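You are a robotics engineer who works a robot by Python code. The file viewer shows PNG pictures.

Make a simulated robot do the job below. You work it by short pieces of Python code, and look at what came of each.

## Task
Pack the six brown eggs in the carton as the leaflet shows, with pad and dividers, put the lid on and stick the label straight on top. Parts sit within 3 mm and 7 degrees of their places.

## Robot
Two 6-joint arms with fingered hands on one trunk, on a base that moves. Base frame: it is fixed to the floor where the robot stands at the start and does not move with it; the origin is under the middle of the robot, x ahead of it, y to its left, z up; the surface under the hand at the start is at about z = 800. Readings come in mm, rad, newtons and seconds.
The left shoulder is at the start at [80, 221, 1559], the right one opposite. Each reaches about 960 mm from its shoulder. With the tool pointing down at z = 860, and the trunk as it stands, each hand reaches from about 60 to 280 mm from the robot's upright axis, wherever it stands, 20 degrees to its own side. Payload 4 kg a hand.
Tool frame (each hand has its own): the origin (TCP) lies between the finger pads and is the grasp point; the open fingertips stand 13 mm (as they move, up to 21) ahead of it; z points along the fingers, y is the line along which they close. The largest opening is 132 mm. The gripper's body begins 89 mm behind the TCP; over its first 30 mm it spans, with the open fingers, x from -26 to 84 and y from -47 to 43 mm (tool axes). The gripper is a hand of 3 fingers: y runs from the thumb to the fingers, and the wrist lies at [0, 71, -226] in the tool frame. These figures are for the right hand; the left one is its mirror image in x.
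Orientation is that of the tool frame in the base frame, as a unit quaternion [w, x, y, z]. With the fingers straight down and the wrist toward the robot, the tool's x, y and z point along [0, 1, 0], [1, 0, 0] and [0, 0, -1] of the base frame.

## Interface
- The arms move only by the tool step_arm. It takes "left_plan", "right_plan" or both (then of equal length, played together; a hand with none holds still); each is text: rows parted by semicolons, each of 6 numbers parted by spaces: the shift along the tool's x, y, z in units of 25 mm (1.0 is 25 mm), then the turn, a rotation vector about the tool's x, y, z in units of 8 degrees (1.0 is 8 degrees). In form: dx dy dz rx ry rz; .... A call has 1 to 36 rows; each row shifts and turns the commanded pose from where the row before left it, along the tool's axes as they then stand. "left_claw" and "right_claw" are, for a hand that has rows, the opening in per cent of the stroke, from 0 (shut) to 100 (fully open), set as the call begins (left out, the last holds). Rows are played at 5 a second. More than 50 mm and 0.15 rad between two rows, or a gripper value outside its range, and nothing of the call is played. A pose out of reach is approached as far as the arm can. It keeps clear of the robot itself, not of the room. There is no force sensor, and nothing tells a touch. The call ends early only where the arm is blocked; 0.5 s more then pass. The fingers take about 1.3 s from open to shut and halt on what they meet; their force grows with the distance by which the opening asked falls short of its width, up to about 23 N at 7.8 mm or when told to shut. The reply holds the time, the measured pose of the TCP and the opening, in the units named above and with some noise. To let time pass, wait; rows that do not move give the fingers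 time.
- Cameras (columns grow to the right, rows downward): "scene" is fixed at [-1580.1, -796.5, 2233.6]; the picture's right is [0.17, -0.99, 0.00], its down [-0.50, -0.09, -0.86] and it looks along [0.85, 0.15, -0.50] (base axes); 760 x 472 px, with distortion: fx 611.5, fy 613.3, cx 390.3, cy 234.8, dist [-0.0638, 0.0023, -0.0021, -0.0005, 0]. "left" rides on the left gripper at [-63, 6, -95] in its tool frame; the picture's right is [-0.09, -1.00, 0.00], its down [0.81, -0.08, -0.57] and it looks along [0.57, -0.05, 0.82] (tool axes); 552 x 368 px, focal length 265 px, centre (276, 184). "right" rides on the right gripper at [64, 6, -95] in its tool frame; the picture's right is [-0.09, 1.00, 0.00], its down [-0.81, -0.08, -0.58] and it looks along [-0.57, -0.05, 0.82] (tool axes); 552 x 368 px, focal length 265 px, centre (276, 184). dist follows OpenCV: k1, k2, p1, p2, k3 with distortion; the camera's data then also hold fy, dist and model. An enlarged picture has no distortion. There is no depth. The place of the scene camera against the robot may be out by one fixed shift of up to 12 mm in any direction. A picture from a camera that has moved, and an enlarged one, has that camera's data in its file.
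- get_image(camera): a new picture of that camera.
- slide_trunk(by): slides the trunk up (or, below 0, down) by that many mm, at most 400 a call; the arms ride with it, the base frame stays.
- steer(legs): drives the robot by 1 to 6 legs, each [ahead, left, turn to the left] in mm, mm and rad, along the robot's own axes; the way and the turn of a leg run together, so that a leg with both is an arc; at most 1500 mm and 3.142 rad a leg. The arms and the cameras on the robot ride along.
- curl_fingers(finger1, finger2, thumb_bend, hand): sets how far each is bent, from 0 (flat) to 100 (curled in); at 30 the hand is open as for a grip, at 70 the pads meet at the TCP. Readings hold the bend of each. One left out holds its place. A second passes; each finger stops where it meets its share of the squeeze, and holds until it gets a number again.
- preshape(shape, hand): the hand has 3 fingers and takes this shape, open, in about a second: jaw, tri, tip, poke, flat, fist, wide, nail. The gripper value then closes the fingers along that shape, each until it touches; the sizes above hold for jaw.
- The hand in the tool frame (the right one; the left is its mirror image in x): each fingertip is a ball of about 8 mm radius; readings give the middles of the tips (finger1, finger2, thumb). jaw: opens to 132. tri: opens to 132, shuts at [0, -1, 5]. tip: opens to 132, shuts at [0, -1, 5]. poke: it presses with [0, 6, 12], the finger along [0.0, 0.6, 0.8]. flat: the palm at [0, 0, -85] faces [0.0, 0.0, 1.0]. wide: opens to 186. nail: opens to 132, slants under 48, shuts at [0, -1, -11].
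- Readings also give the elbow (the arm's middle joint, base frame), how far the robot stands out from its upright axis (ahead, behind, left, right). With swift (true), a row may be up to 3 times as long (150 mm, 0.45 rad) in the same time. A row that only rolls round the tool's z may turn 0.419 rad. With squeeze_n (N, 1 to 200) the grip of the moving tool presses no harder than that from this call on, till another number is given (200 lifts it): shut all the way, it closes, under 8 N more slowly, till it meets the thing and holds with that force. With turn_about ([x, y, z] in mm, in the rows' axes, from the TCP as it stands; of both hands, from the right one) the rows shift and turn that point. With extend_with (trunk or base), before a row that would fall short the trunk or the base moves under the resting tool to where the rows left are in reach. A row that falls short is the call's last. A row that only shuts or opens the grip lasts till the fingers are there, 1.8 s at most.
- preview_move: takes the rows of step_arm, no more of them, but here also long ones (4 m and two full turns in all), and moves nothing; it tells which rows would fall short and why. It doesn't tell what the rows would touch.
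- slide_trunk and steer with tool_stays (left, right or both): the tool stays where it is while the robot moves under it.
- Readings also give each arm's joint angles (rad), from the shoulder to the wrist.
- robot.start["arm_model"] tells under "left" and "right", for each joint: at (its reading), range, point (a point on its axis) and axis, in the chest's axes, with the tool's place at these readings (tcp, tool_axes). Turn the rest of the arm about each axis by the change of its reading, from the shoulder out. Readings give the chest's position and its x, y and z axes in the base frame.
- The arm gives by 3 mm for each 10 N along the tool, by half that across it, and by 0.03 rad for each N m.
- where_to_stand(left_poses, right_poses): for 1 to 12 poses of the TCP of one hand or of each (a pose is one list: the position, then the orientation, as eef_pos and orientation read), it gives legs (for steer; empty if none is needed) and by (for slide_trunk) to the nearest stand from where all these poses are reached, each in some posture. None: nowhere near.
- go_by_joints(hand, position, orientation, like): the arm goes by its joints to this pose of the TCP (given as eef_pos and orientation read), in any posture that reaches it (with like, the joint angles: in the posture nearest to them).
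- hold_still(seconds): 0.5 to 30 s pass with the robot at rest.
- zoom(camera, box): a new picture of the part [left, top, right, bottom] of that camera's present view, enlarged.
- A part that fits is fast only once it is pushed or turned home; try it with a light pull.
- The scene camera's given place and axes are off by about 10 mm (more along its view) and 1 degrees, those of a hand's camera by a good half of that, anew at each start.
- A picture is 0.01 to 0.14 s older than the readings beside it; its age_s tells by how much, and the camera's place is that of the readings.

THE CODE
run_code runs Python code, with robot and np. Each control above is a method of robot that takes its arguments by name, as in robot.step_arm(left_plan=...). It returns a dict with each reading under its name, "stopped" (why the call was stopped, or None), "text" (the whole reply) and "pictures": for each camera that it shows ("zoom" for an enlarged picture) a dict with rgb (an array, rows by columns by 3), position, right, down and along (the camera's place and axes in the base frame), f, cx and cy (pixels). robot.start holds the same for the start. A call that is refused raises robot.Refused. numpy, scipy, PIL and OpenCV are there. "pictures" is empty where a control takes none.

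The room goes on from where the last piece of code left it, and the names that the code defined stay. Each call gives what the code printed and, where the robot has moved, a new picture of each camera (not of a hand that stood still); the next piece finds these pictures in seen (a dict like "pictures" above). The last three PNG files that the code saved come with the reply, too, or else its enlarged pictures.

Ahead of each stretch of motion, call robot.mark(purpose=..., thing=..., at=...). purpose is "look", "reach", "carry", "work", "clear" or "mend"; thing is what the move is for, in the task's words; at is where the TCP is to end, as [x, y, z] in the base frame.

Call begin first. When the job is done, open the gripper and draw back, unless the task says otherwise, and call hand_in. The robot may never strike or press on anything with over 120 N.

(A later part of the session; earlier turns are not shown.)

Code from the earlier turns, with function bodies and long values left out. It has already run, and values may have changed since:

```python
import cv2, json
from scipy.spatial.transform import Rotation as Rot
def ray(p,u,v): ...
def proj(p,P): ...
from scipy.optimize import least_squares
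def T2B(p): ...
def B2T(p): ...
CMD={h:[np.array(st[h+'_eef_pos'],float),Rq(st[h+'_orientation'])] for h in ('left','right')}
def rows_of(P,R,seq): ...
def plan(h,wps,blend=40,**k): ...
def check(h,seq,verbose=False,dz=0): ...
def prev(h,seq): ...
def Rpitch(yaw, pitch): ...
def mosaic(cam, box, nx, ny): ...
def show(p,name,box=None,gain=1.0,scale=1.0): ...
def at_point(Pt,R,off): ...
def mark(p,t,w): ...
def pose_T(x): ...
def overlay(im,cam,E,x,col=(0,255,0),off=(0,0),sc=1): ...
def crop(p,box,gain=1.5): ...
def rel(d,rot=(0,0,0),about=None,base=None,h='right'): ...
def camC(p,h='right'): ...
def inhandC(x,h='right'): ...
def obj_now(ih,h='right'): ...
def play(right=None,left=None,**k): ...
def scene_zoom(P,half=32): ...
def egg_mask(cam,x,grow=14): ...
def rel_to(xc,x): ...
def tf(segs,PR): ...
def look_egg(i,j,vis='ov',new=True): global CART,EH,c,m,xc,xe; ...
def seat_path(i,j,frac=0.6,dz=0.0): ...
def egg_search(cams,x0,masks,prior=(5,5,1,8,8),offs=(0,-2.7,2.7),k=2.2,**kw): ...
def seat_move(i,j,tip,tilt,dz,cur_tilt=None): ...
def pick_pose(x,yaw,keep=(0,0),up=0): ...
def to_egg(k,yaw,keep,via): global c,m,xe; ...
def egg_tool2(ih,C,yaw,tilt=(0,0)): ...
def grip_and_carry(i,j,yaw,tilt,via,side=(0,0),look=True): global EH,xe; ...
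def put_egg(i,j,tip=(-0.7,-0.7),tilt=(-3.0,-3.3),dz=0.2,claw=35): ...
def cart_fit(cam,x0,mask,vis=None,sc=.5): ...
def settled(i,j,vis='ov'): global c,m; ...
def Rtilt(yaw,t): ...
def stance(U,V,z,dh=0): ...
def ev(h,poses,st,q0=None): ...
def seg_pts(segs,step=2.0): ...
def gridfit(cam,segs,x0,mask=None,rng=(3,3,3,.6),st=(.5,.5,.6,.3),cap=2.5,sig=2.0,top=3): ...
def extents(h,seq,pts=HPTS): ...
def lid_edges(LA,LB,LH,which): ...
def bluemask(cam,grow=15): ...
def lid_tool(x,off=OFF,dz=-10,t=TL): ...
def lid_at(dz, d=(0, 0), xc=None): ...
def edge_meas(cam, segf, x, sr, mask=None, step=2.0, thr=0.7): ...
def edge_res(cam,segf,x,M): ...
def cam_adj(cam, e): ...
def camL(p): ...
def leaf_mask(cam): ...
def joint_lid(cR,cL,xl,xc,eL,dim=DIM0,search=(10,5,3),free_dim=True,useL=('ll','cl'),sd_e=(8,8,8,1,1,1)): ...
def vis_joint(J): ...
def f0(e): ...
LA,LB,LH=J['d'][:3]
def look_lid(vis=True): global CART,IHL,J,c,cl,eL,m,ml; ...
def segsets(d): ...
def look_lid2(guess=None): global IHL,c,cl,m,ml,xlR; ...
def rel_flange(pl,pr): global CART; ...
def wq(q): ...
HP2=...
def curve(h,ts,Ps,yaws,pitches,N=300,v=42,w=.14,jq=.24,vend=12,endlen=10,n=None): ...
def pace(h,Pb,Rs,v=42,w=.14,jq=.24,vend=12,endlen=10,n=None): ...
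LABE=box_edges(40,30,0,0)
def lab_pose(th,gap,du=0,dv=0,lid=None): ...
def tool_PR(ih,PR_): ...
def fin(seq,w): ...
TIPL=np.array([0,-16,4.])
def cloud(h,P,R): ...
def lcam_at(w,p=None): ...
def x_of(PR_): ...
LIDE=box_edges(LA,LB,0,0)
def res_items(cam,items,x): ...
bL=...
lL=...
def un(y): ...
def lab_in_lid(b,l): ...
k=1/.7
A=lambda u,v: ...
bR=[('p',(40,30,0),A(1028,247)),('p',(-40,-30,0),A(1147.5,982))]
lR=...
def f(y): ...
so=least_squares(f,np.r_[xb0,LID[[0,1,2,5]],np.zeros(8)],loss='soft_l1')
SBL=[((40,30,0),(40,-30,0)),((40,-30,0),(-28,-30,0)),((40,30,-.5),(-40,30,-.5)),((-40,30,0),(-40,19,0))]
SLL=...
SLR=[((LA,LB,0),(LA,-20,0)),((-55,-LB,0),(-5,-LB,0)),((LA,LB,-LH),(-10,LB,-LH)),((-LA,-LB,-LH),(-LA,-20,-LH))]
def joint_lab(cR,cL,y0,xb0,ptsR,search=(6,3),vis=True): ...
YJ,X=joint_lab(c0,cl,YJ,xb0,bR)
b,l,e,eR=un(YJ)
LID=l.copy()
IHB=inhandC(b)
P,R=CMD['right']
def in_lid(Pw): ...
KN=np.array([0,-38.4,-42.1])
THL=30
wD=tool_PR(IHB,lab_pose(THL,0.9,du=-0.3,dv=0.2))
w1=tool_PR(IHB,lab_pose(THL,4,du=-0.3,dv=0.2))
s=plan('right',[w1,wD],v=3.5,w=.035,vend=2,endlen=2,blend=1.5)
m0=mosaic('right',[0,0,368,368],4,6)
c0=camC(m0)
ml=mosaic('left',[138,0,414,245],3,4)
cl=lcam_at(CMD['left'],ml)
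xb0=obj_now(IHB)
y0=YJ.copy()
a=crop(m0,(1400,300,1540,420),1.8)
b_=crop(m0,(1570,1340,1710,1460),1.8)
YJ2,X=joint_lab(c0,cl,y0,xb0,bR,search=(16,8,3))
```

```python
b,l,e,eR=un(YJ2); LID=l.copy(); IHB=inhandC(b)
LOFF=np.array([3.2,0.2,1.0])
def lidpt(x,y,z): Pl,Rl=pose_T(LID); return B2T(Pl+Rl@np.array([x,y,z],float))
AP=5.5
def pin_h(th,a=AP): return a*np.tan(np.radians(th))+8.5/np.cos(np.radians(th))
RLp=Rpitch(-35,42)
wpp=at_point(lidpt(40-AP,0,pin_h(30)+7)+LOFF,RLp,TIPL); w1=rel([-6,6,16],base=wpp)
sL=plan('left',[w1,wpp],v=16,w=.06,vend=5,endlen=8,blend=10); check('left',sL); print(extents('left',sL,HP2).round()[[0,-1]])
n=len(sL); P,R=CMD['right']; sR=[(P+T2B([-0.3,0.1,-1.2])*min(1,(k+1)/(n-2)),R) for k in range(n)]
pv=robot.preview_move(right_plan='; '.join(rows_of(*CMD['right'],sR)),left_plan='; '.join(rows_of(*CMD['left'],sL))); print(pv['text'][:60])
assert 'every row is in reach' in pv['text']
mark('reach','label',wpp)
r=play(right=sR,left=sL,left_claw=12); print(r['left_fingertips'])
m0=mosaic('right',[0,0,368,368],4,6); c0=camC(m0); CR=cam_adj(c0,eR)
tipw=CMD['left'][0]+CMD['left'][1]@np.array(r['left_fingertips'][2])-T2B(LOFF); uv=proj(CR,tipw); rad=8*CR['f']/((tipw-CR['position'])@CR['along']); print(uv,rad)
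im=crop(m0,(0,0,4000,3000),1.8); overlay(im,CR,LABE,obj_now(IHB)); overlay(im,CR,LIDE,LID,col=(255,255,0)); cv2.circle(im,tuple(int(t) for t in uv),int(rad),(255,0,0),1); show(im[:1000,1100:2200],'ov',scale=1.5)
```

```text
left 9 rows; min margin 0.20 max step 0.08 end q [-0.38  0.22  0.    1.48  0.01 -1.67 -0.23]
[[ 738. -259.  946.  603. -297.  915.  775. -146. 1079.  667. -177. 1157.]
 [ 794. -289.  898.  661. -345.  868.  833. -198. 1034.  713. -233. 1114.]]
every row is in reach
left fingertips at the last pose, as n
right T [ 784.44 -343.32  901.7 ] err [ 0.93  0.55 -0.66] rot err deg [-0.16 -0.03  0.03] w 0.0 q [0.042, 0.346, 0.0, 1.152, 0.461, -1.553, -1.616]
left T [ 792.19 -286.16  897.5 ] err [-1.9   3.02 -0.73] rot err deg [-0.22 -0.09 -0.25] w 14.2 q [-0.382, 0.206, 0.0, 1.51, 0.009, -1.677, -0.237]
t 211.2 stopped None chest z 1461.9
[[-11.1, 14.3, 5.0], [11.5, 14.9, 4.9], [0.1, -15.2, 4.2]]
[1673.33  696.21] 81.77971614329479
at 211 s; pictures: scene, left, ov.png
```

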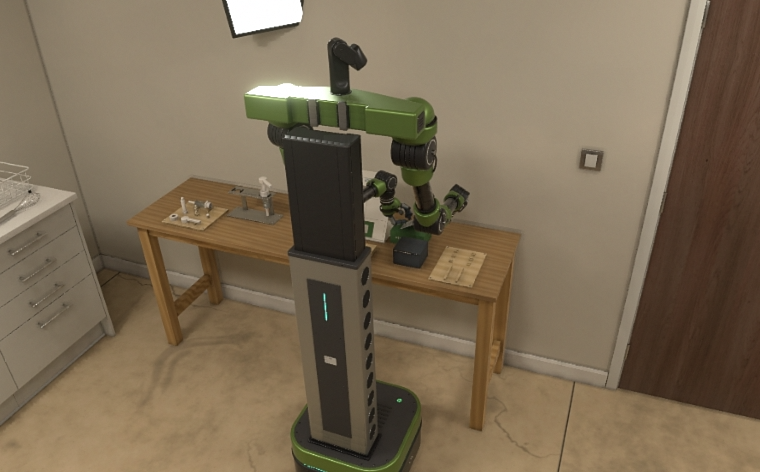

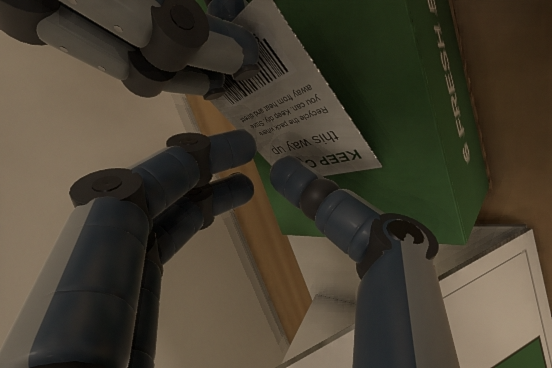

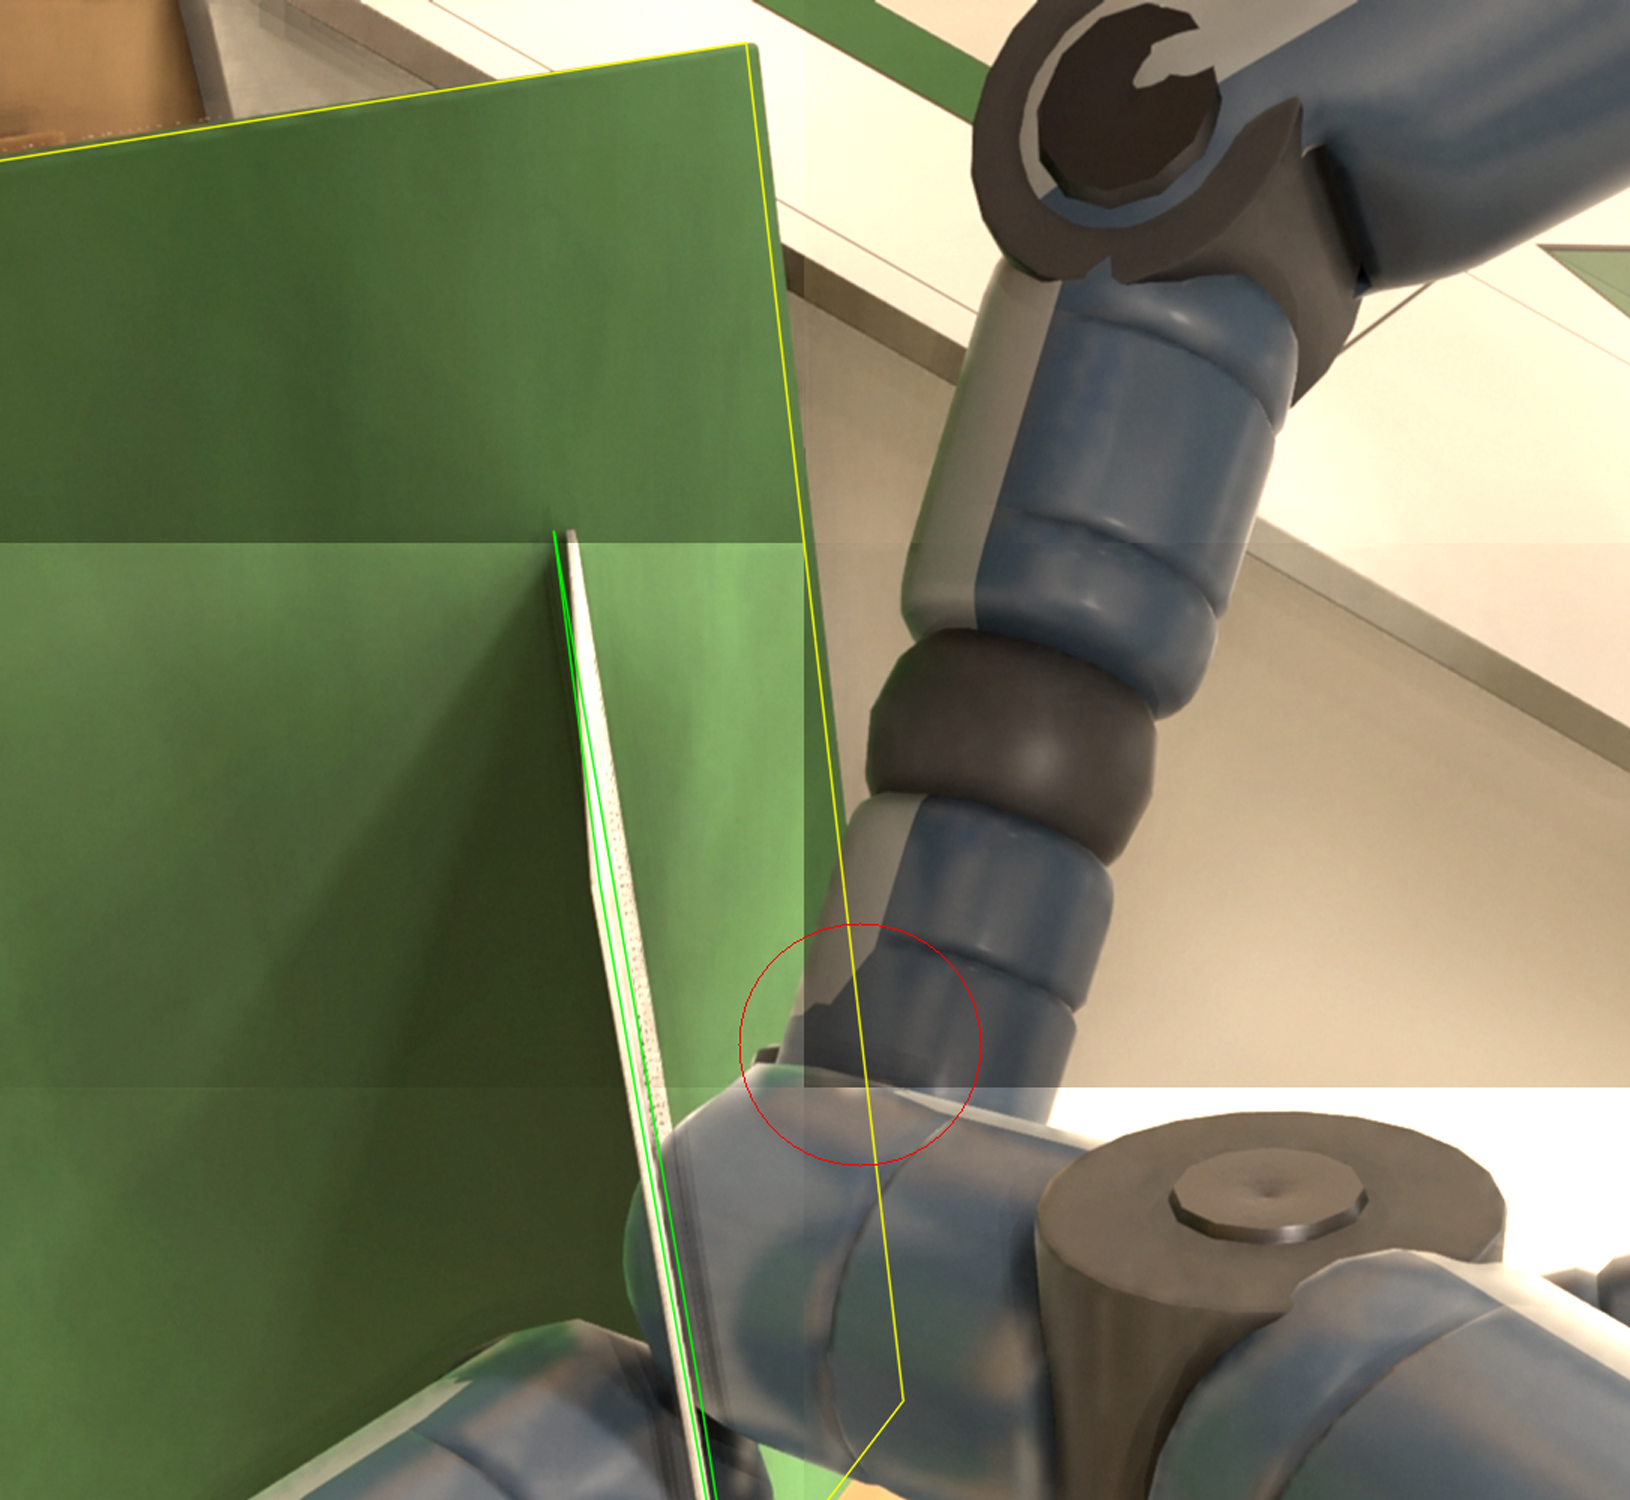

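```python
ml=mosaic('left',[230,0,506,306],3,5); cl=lcam_at(CMD['left'],ml); eL2=un(YJ2)[2].copy()
CL=cam_adj(cl,eL2); im=crop(ml,(0,0,4000,3000),2.0); overlay(im,CL,LABE,obj_now(IHB)); overlay(im,CL,LIDE+SLL,LID,col=(255,255,0)); show(im,'l1',scale=1)
```

```text
at 211 s; pictures: l1.png
```

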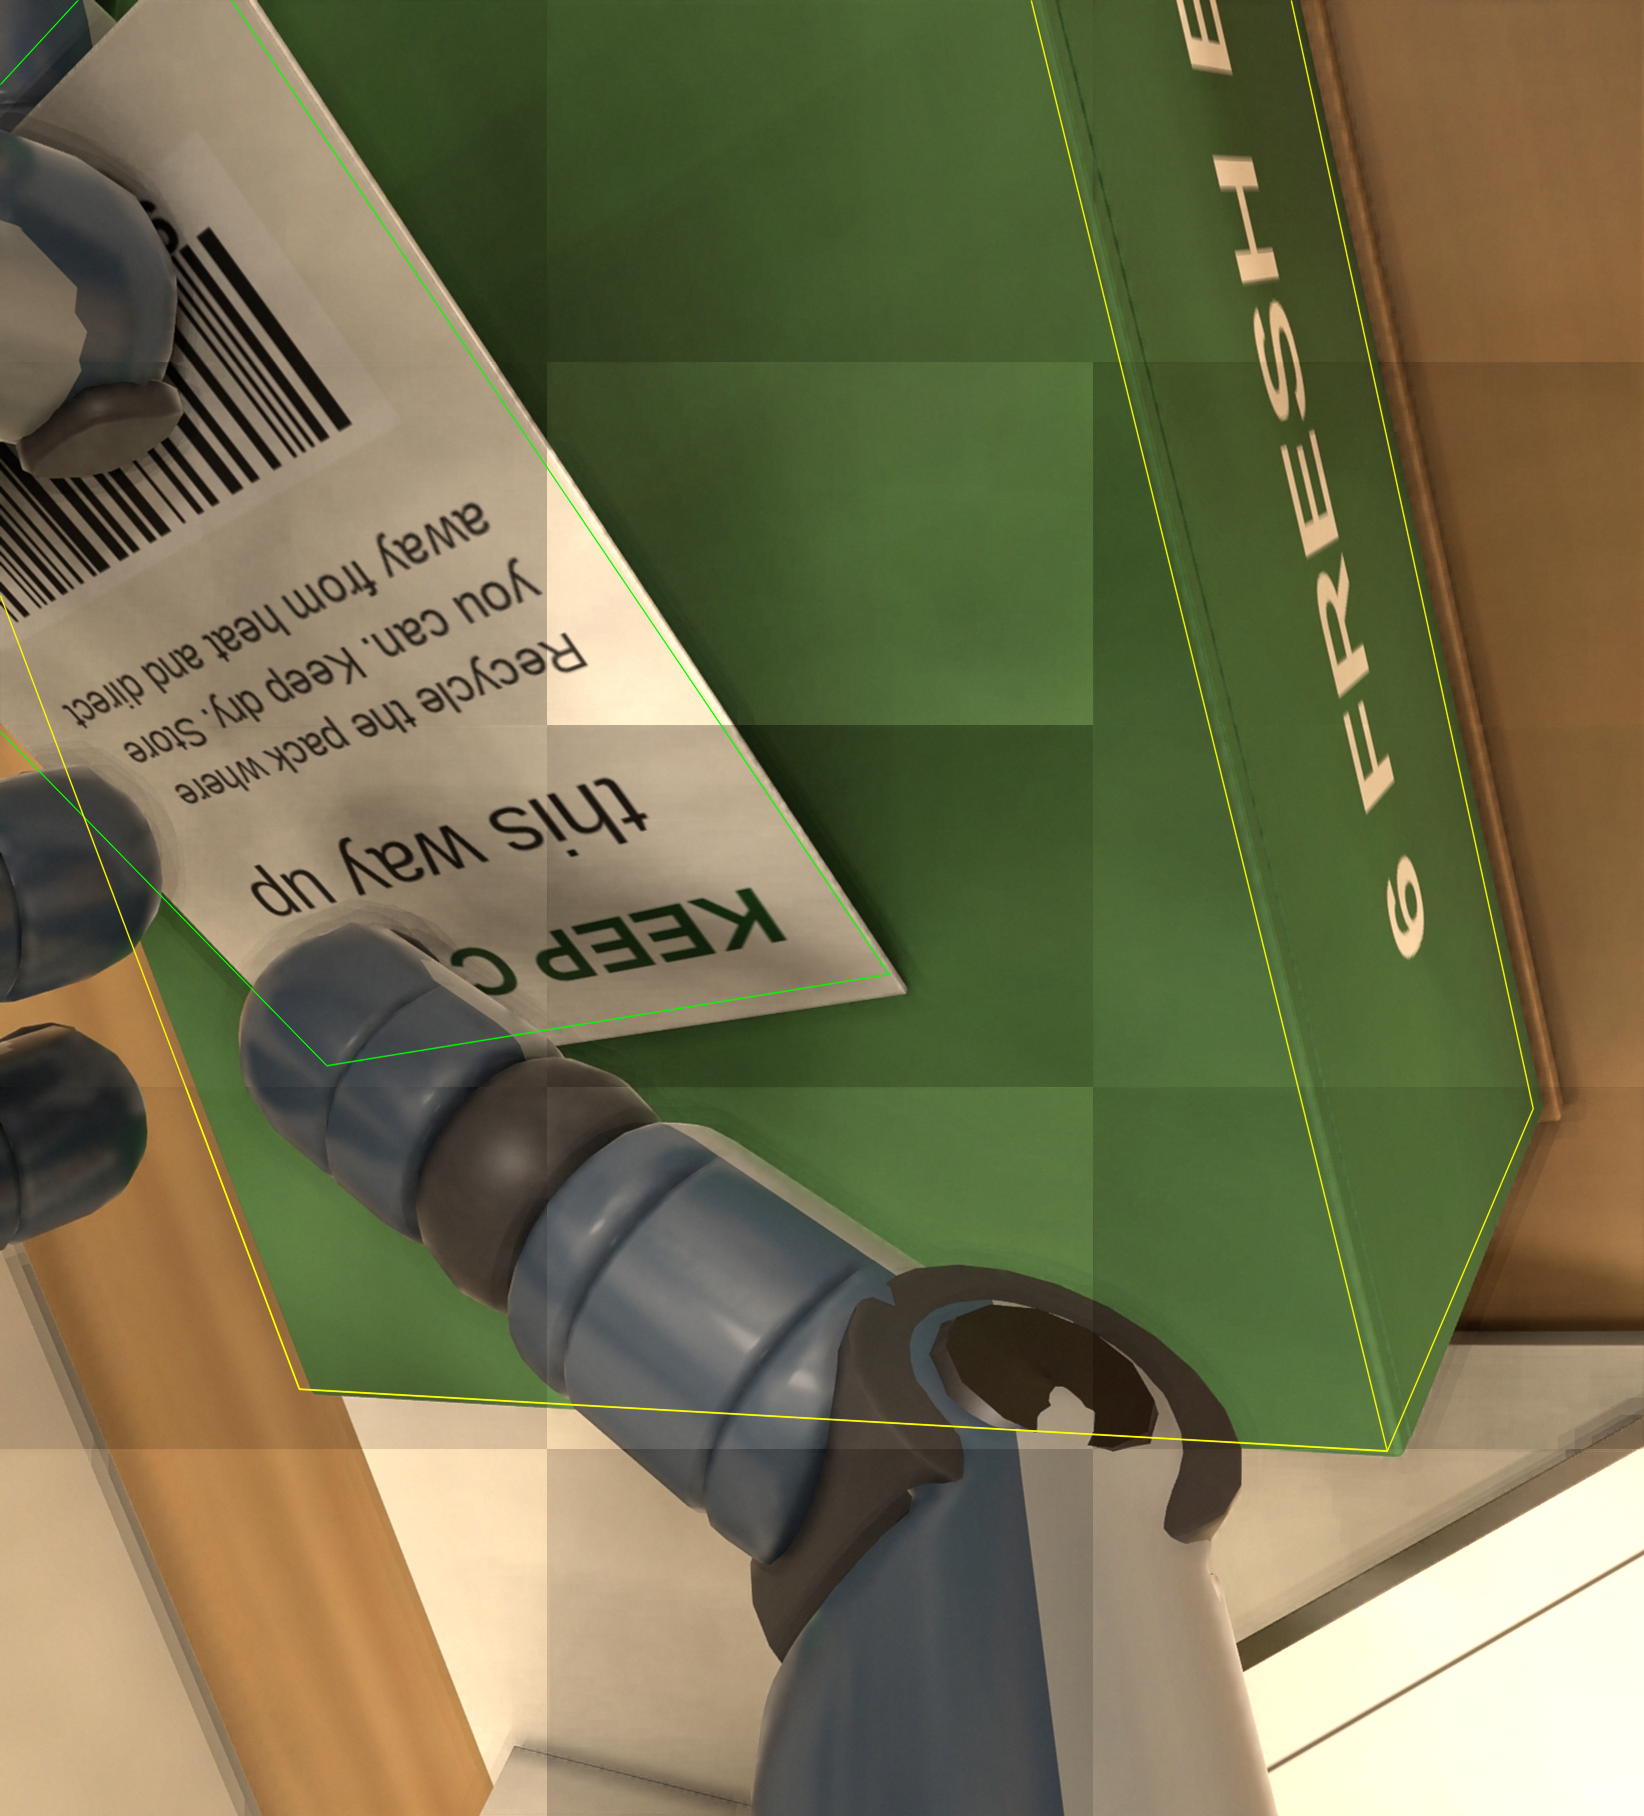

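```python
D=lambda u,v:np.array([u/1.5+1100,v/1.5])
lLp=[('p',(LA,-LB,0),(313,1394)),('p',(LA,LB,0),(1399,1456)),('p',(LA,LB,-LH),(1541,1118)),('l',(LA,-LB,0),(-LA,-LB,0),(143,945)),('l',(LA,LB,-LH),(-LA,LB,-LH),(1302,2)),('l',(LA,LB,0),(-LA,LB,0),(1045,2))]
bLp=[('p',(40,30,0),(903,989)),('l',(40,30,0),(40,-30,0),(560,1042)),('l',(40,30,0),(-40,30,0),(250,2)),('l',(40,-30,0),(-40,-30,0),(205,938)),('l',(-40,30,0),(-40,-30,0),(15,127)),('l',(-40,30,0),(-40,-30,0),(140,2))]
bRp=[('p',(40,30,0),D(575,530))]
xb0=obj_now(IHB); y=YJ2.copy(); y[:6]=xb0
for sr in (12,5):
    b,l,e,eR=un(y); M=edge_meas(cam_adj(c0,eR),SLR,l,sr)
    def f(y):
        b,l,e,eR=un(y);CL=cam_adj(cl,e);CR=cam_adj(c0,eR)
        return np.r_[res_items(CL,lLp,l)/2,res_items(CL,bLp,b)/2,res_items(CR,bRp,b)/1.5,edge_res(CR,SLR,l,M)/4,(e-eL2)/[4,4,4,1,1,1],(eR[3:5]-YJ2[16:18])/.1,(b-xb0)/[1,1,1,1,1,1]]
    so=least_squares(f,y,loss='soft_l1'); y=so.x
b,l,e,eR=un(y); print(so.fun[:17].round(1),l,e); X=lab_in_lid(b,l); YJ3=y.copy(); LID=l.copy()
CL=cam_adj(cl,e);CR=cam_adj(c0,eR)
def tri2(o1,d1,o2,d2):
    t=np.linalg.lstsq(np.c_[d1,-d2],o2-o1,rcond=None)[0]; p1=o1+d1*t[0];p2=o2+d2*t[1]; return (p1+p2)/2,np.linalg.norm(p1-p2)
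ballw,miss=tri2(*ray(CL,555,1195),*ray(CR,*D(1012,750))); print('ball',in_lid(ballw),miss)
tipw2,miss=tri2(*ray(CL,355,1037),*ray(CR,*D(905,1115))); print('tip',in_lid(tipw2),miss)
print('tip from ball',in_lid(ballw+CMD['left'][1]@np.array([0,10.8,18.2])),'aimed',in_lid(tipw))
```

```text
[-0.5 -0.6  0.2  0.4  0.3 -0.3  1.1 -1.3  0.3 -0.2  0.5 -0.1  0.   0.2 -0.4  0.6 -0.5] [ 783.18 -318.51  864.46    0.      0.     89.76] [-8.57  1.3   0.79 -0.84 -0.1  -0.12]
label corners in lid frame (x left, y toward robot)
 [[ 40.64  29.86   0.22]
 [ 40.17 -30.14   0.62]
 [-28.67  30.67  40.16]
 [-29.14 -29.33  40.56]] 
far edge middle [40.41 -0.14  0.42] yaw -0.45 tilt 30.0
ball [44.7  14.9  27.45] 0.02543918099308347
tip [32.01 -4.23 22.75] 0.8479255773042593
tip from ball [33.18 -1.69 21.15] aimed [34.08 -0.68 19.48]
at 211 s; pictures: none, as the robot has not moved
```

```python
tip_now=np.array([32.5,-3,22.0]); tip_t=np.array([34.5,0,13.4-2.5])
dT=lidpt(*tip_t)-lidpt(*tip_now); print(dT)
mark('work','label',rel(dT,h='left'))
sL=[rel(dT*np.array(f),h='left') for f in ([.5,.5,.2],[1,1,.5],[1,1,.75],[1,1,.9],[1,1,1])]
r=play(left=sL); print(r['left_fingertips'],r['left_bend'])
m0=mosaic('right',[0,0,368,368],4,6); c0=camC(m0)
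ml=mosaic('left',[230,0,506,306],3,5); cl=lcam_at(CMD['left'],ml)
b,l,e,eR=un(YJ3); CL=cam_adj(cl,e); CR=cam_adj(c0,eR)
im=crop(m0,(0,0,4000,3000),1.8); overlay(im,CR,LABE,b); overlay(im,CR,LIDE,LID,col=(255,255,0)); show(im[:1000,1100:2200],'ov',scale=1.5)
im=crop(ml,(0,0,4000,3000),2.0); overlay(im,CL,LABE,b); overlay(im,CL,LIDE+SLL,LID,col=(255,255,0)); show(im,'l1',scale=1)
```

```text
[ -2.99   2.01 -11.1 ]
left T [ 791.19 -286.26  890.7 ] err [0.09 0.91 3.57] rot err deg [-0.23 -0.35 -0.15] w 14.7 q [-0.38, 0.197, 0.0, 1.499, 0.009, -1.655, -0.239]
t 212.7 stopped None chest z 1459.9
[[-11.3, 16.3, 5.2], [12.1, 16.4, 5.3], [-0.2, -13.4, 2.0]] [65.0, 65.0, 66.0]
at 213 s; pictures: scene, left, ov.png, l1.png
```

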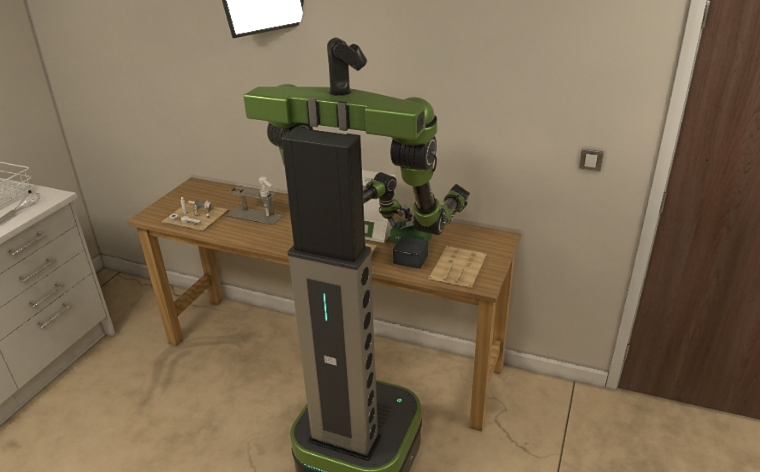

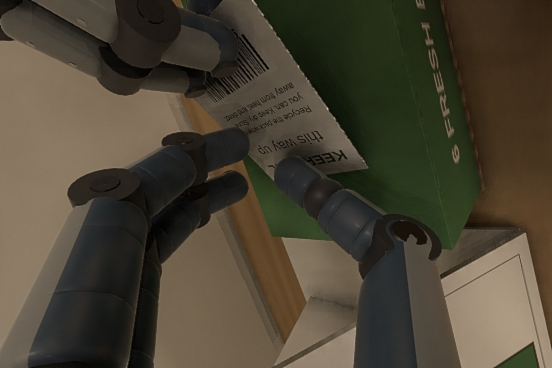

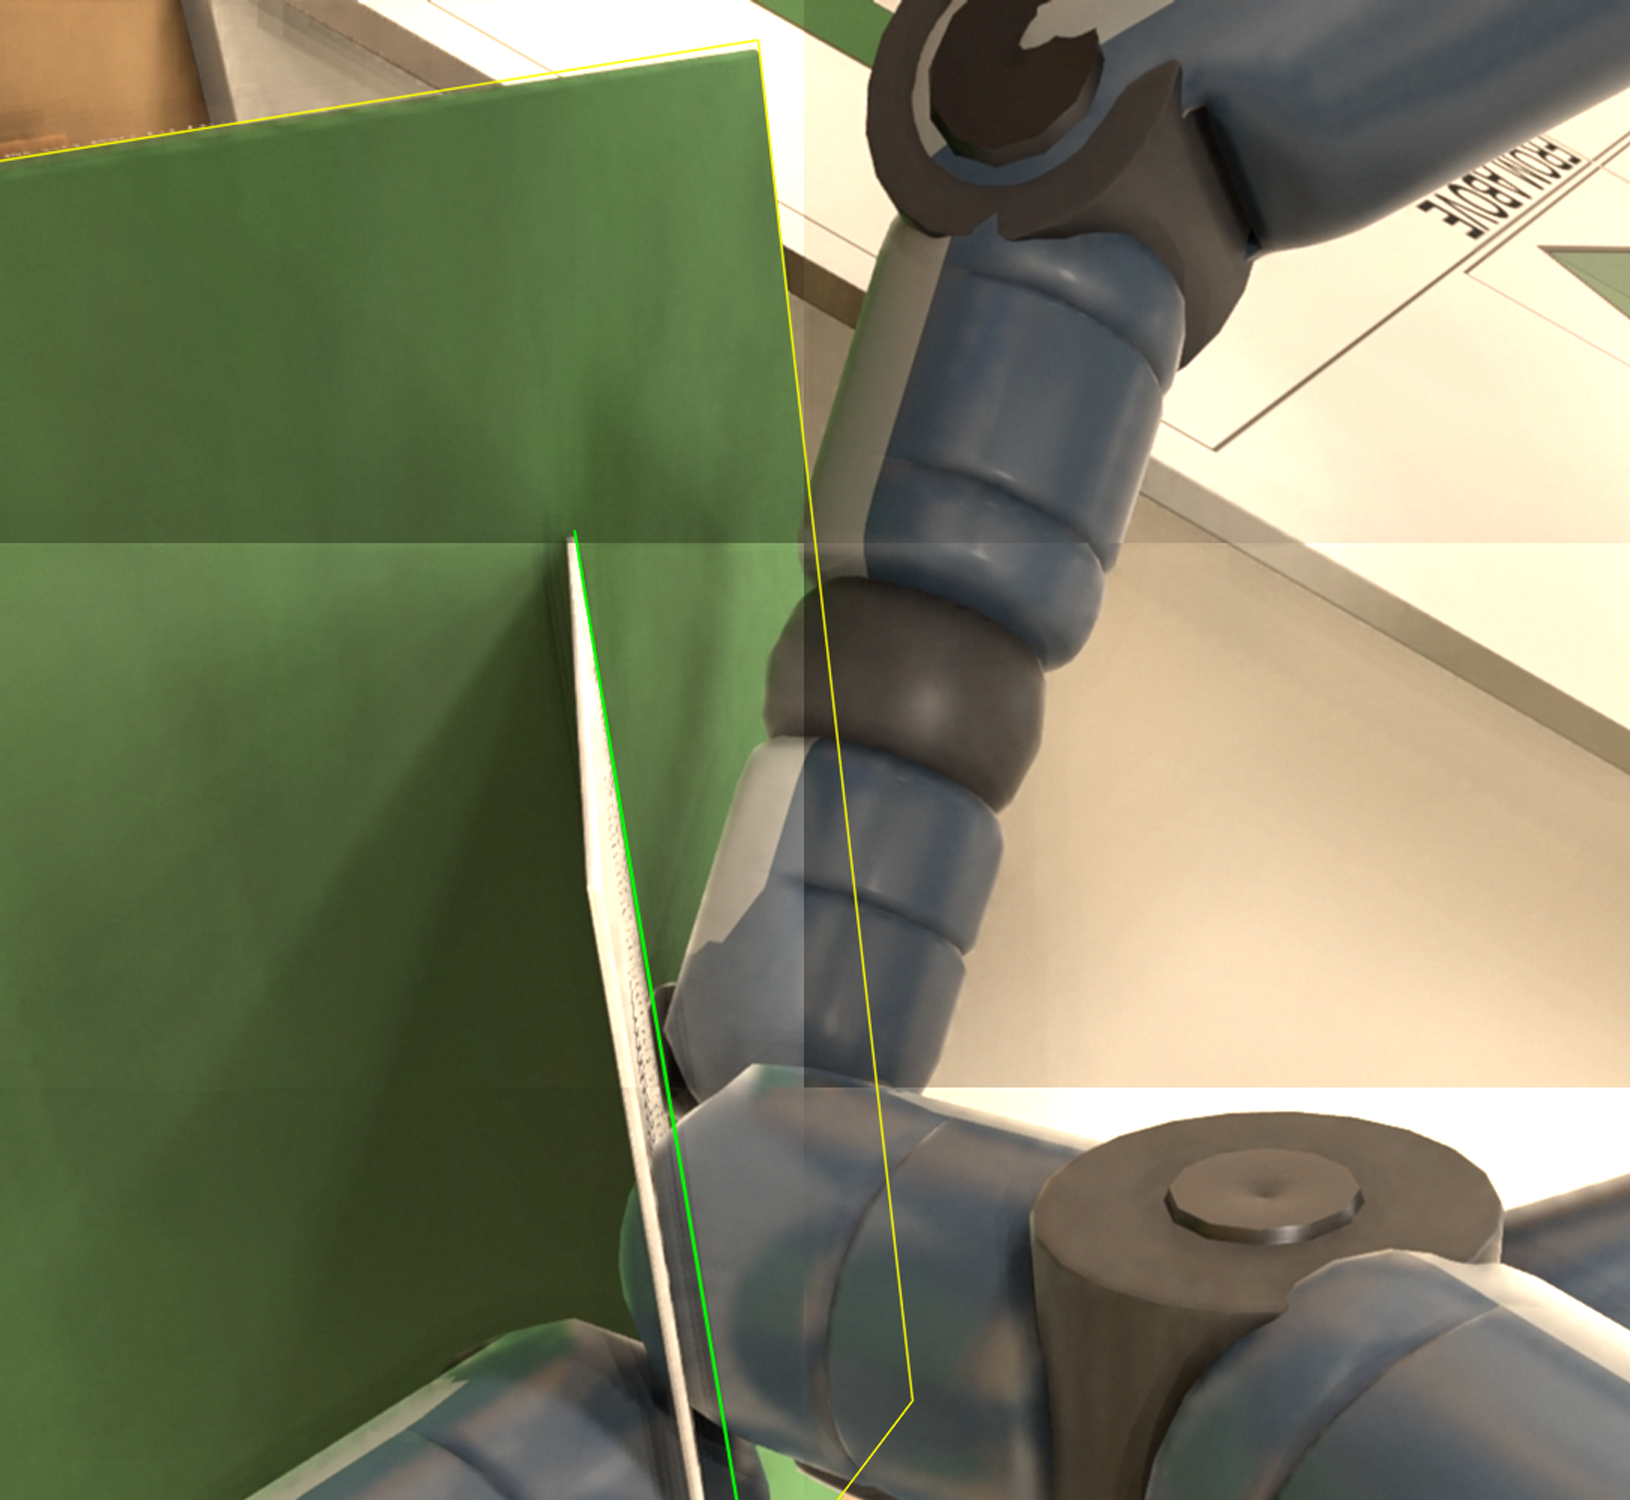

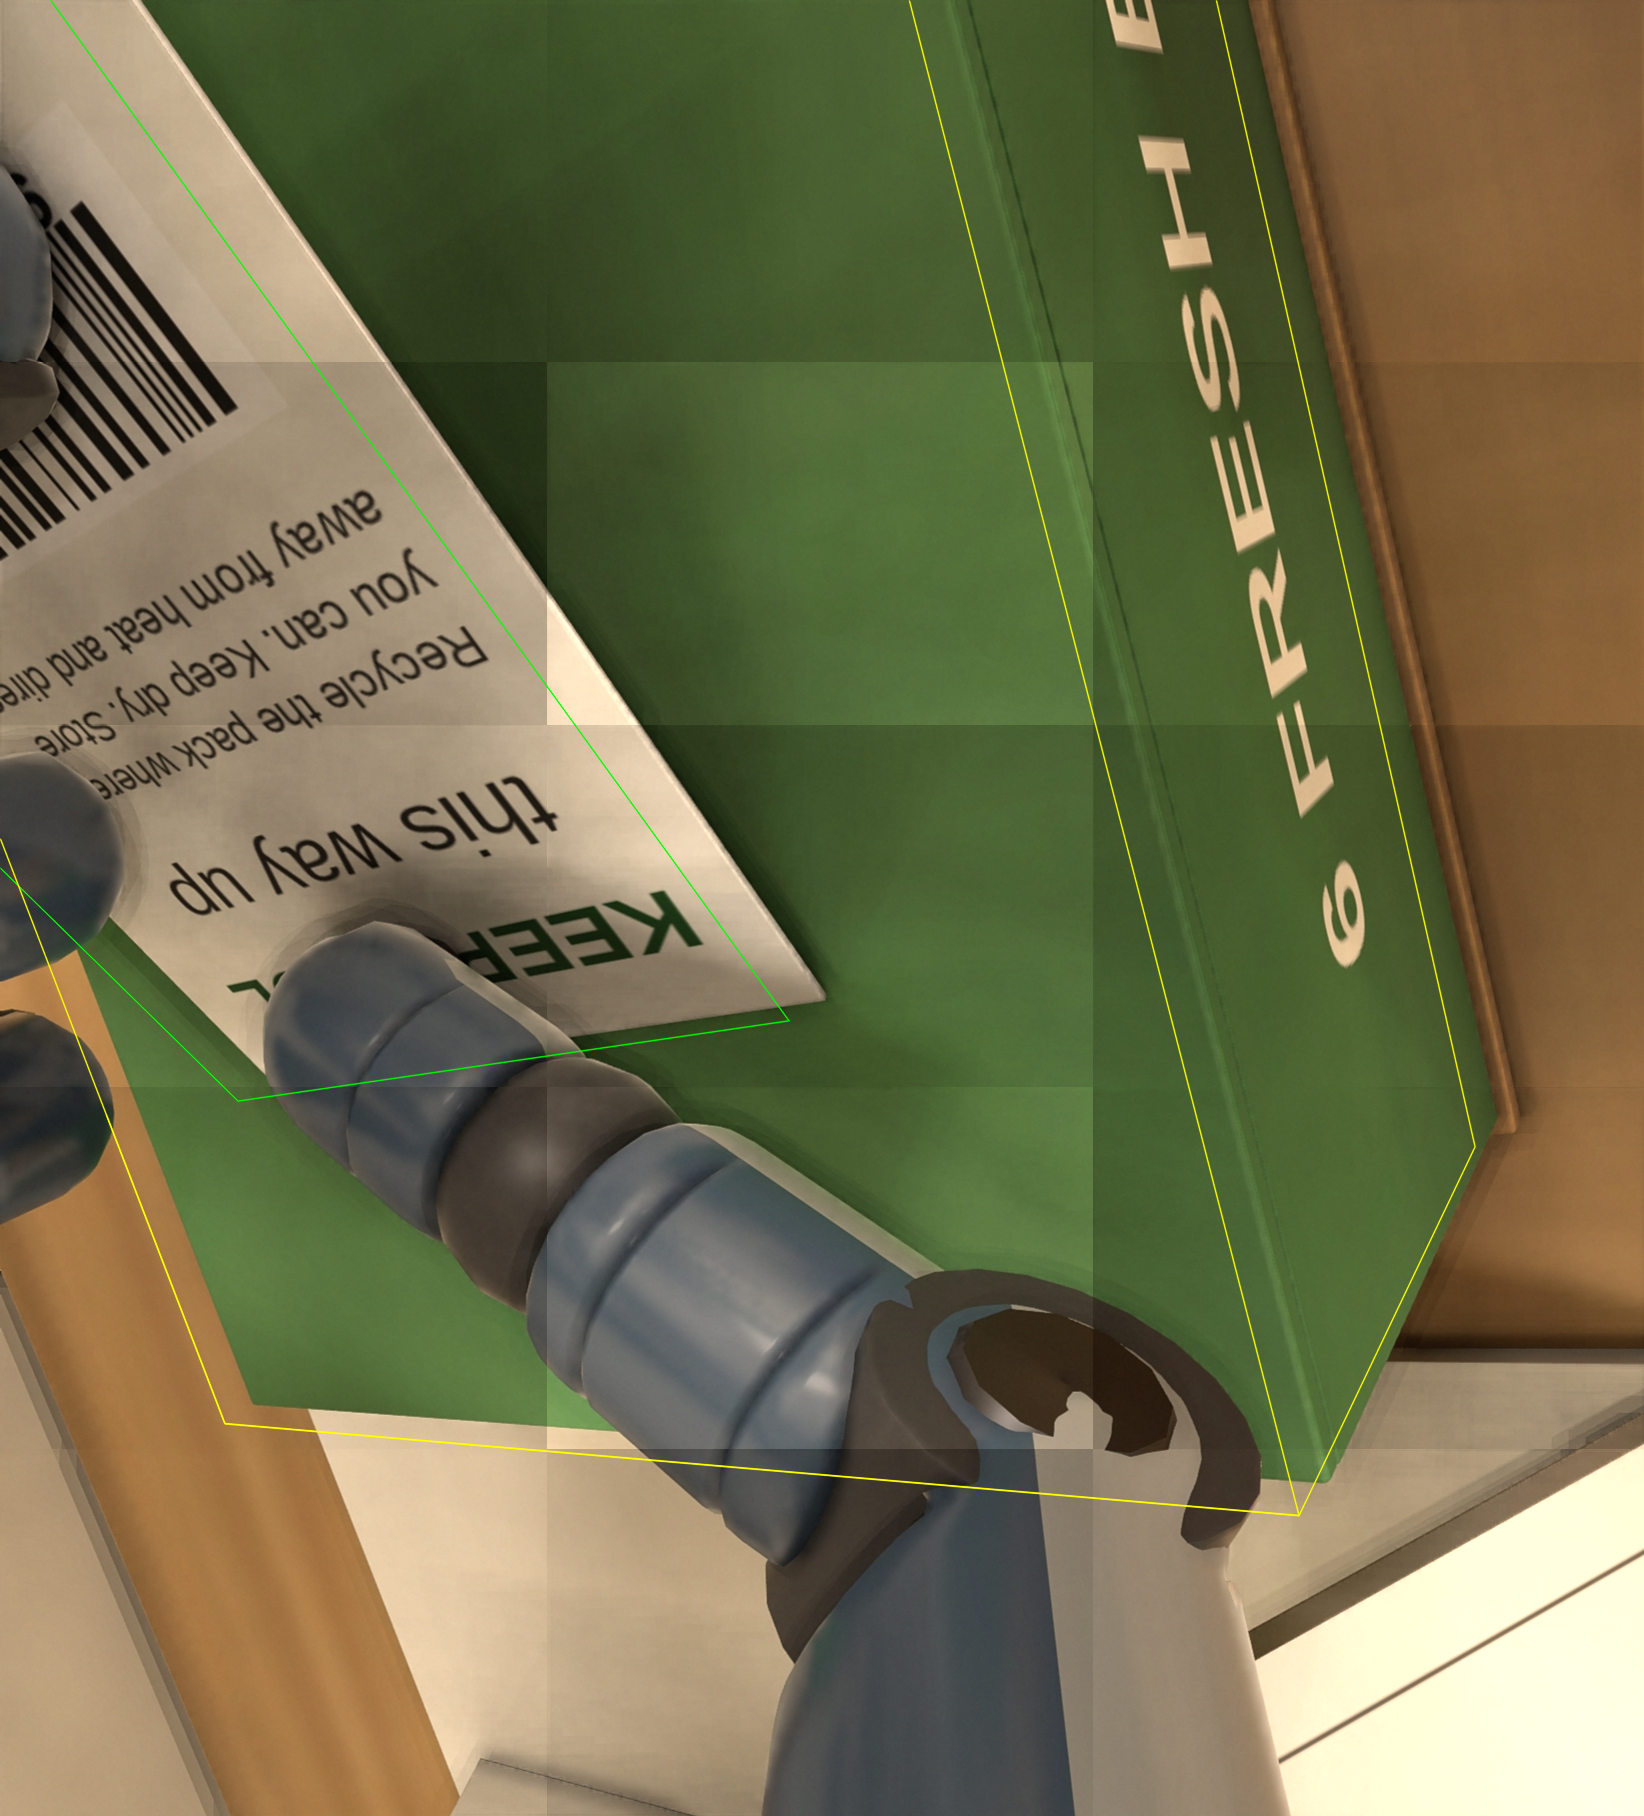

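```python
TT=np.array([0,-12.6,4.0]); BJ=np.array([0,-23,-14.0]); KN2=np.array([0,-41,-43.])
P,R=CMD['right']; t0=in_lid(P+R@np.array([0,-6.5,4.0])); print('thumb now',t0, 'pitch',np.degrees(np.arcsin(-R[2,2])))
ph0=np.degrees(np.arcsin(-R[2,2])); Pl,Rl=pose_T(LID); R00=R.copy()
def right_at(x,z,ph):
    Rn=Rot.from_rotvec(Rl[:,1]*np.radians(ph-ph0)).as_matrix()@R00; return (Pl+Rl@np.array([x,t0[1],z])-Rn@TT,Rn)
def on_label(th,u=73): a=np.radians(th); return 40.4-u*np.cos(a)-7.5*np.sin(a),u*np.sin(a)-7.5*np.cos(a)
print('opened',in_lid(P+R@TT),[np.round(on_label(t),1) for t in (30,26.4,14.5)])
xs0=in_lid(P+R@TT); x1,z1=on_label(14.5); fr=[0,.1,.28,.5,.72,.9,1]
sR=[right_at(xs0[0]+(x1-xs0[0])*f,xs0[2]+(z1-xs0[2])*f,ph0+(45-ph0)*f) for f in fr]
for P_,R_ in sR: print(in_lid(P_+R_@TT),in_lid(P_+R_@BJ),in_lid(P_+R_@KN2),in_lid(P_+R_@np.array([-12,12.6,5])))
check('right',sR); prev('right',sR)
PL,RL=CMD['left']; print('left fingers',[in_lid(PL+RL@np.array(f_)+ (tipw2-tipw)-T2B(LOFF)+[0,0,4]) for f_ in r['left_fingertips']])
```

```text
thumb now [-24.27  -0.13  30.35] pitch 23.339329260367524
opened [-26.69   0.09  24.75] [array([-26.6,  30. ]), array([-28.3,  25.7]), array([-32.2,  11. ])]
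[-26.69  -0.13  24.75] [-47.34  -0.1   22.34] [-81.1   -0.02  17.32] [-15.74 -12.99  46.99]
[-27.24  -0.13  23.38] [-47.96  -0.1   21.75] [-81.89  -0.02  18.01] [-15.45 -12.99  45.19]
[-28.22  -0.13  20.91] [-49.01  -0.1   20.69] [-83.11  -0.02  19.26] [-14.98 -12.99  41.86]
[-29.42  -0.13  17.88] [-50.15  -0.1   19.4 ] [-84.26  -0.02  20.81] [-14.48 -12.99  37.67]
[-30.62  -0.13  14.86] [-51.16  -0.1   18.09] [-85.03  -0.02  22.33] [-14.09 -12.99  33.34]
[-31.61  -0.13  12.39] [-51.87  -0.1   17.01] [-85.38  -0.02  23.54] [-13.86 -12.99  29.7 ]
[-32.15  -0.13  11.02] [-52.23  -0.1   16.4 ] [-85.46  -0.02  24.19] [-13.76 -12.99  27.64]
right 7 rows; min margin 0.37 max step 0.08 end q [-0.09  0.35  0.    1.25  0.09 -1.64 -1.45]
every row is in reach
right fingertips at the last pose, as now bent (base frame): [[691.0, -481.0, 888.0], [714.0, -487.0, 889.0], [700.0, -493.0, 880.0]]
left fingers [array([ 10.91, -14.51,  35.98]), array([ 30.06, -27.97,  35.97]), array([33.84, -0.95, 18.48])]
at 213 s; pictures: scene
```

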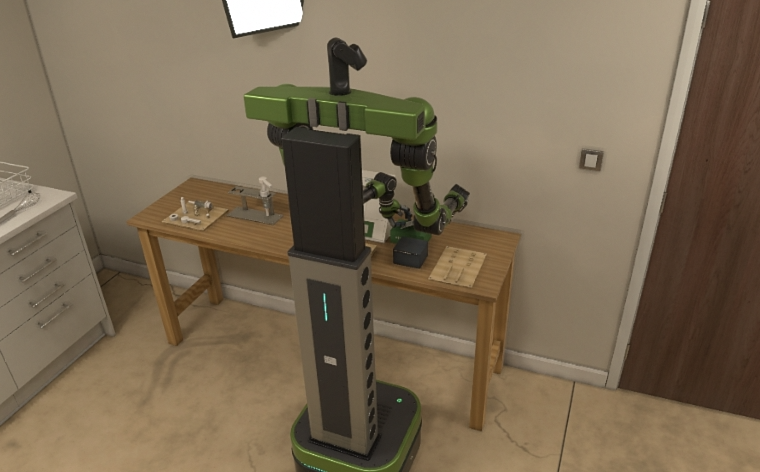

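```python
TT=np.array([0,-12.0,4.0]); xs0=in_lid(P+R@TT); x1,z1=on_label(14.0,76)
sR=[right_at(xs0[0]+(x1-xs0[0])*f,xs0[2]+(z1-xs0[2])*f,ph0+(41-ph0)*f) for f in fr]
for P_,R_ in sR[-2:]: print(in_lid(P_+R_@TT),in_lid(P_+R_@BJ),in_lid(P_+R_@KN2),in_lid(P_+R_@np.array([-12,12,5])))
mark('carry','label',sR[-1])
r=play(right=sR,right_claw=6); print(r['right_fingertips'],r['left_fingertips'],B2T(np.array(r['left_eef_pos'])-CMD['left'][0]))
m0=mosaic('right',[0,0,368,368],4,6); c0=camC(m0)
ml=mosaic('left',[230,0,506,306],3,5); cl=lcam_at(CMD['left'],ml)
CR=cam_adj(c0,eR)
im=crop(m0,(0,0,4000,3000),1.8); overlay(im,CR,LABE,x_of(lab_pose(14,0,dv=.4))); overlay(im,CR,LIDE,LID,col=(255,255,0)); show(im,'ov',scale=.7)
im=crop(ml,(0,0,4000,3000),2.0); show(im,'l1',scale=1)
```

```text
[-34.29  -0.13  12.53] [-55.18  -0.08  15.4 ] [-89.03   0.01  19.82] [-18.42 -12.95  29.99]
[-35.16  -0.13  11.11] [-55.96  -0.08  14.63] [-89.65   0.01  20.08] [-18.76 -12.95  28.07]
right T [ 785.21 -348.17  888.  ] err [1.52 0.64 0.76] rot err deg [ 0.16 -0.05 -0.12] w 6.0 q [-0.056, 0.34, 0.0, 1.255, 0.161, -1.616, -1.485]
t 215.2 stopped None chest z 1459.9
[[12.5, 12.0, 6.1], [-12.7, 9.9, 4.1], [-0.2, -11.2, 3.8]] [[-11.3, 16.3, 5.2], [12.1, 16.4, 5.3], [-0.7, -18.3, 4.0]] [-0.13  0.46  4.67]
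at 215 s; pictures: scene, right, ov.png, l1.png
```

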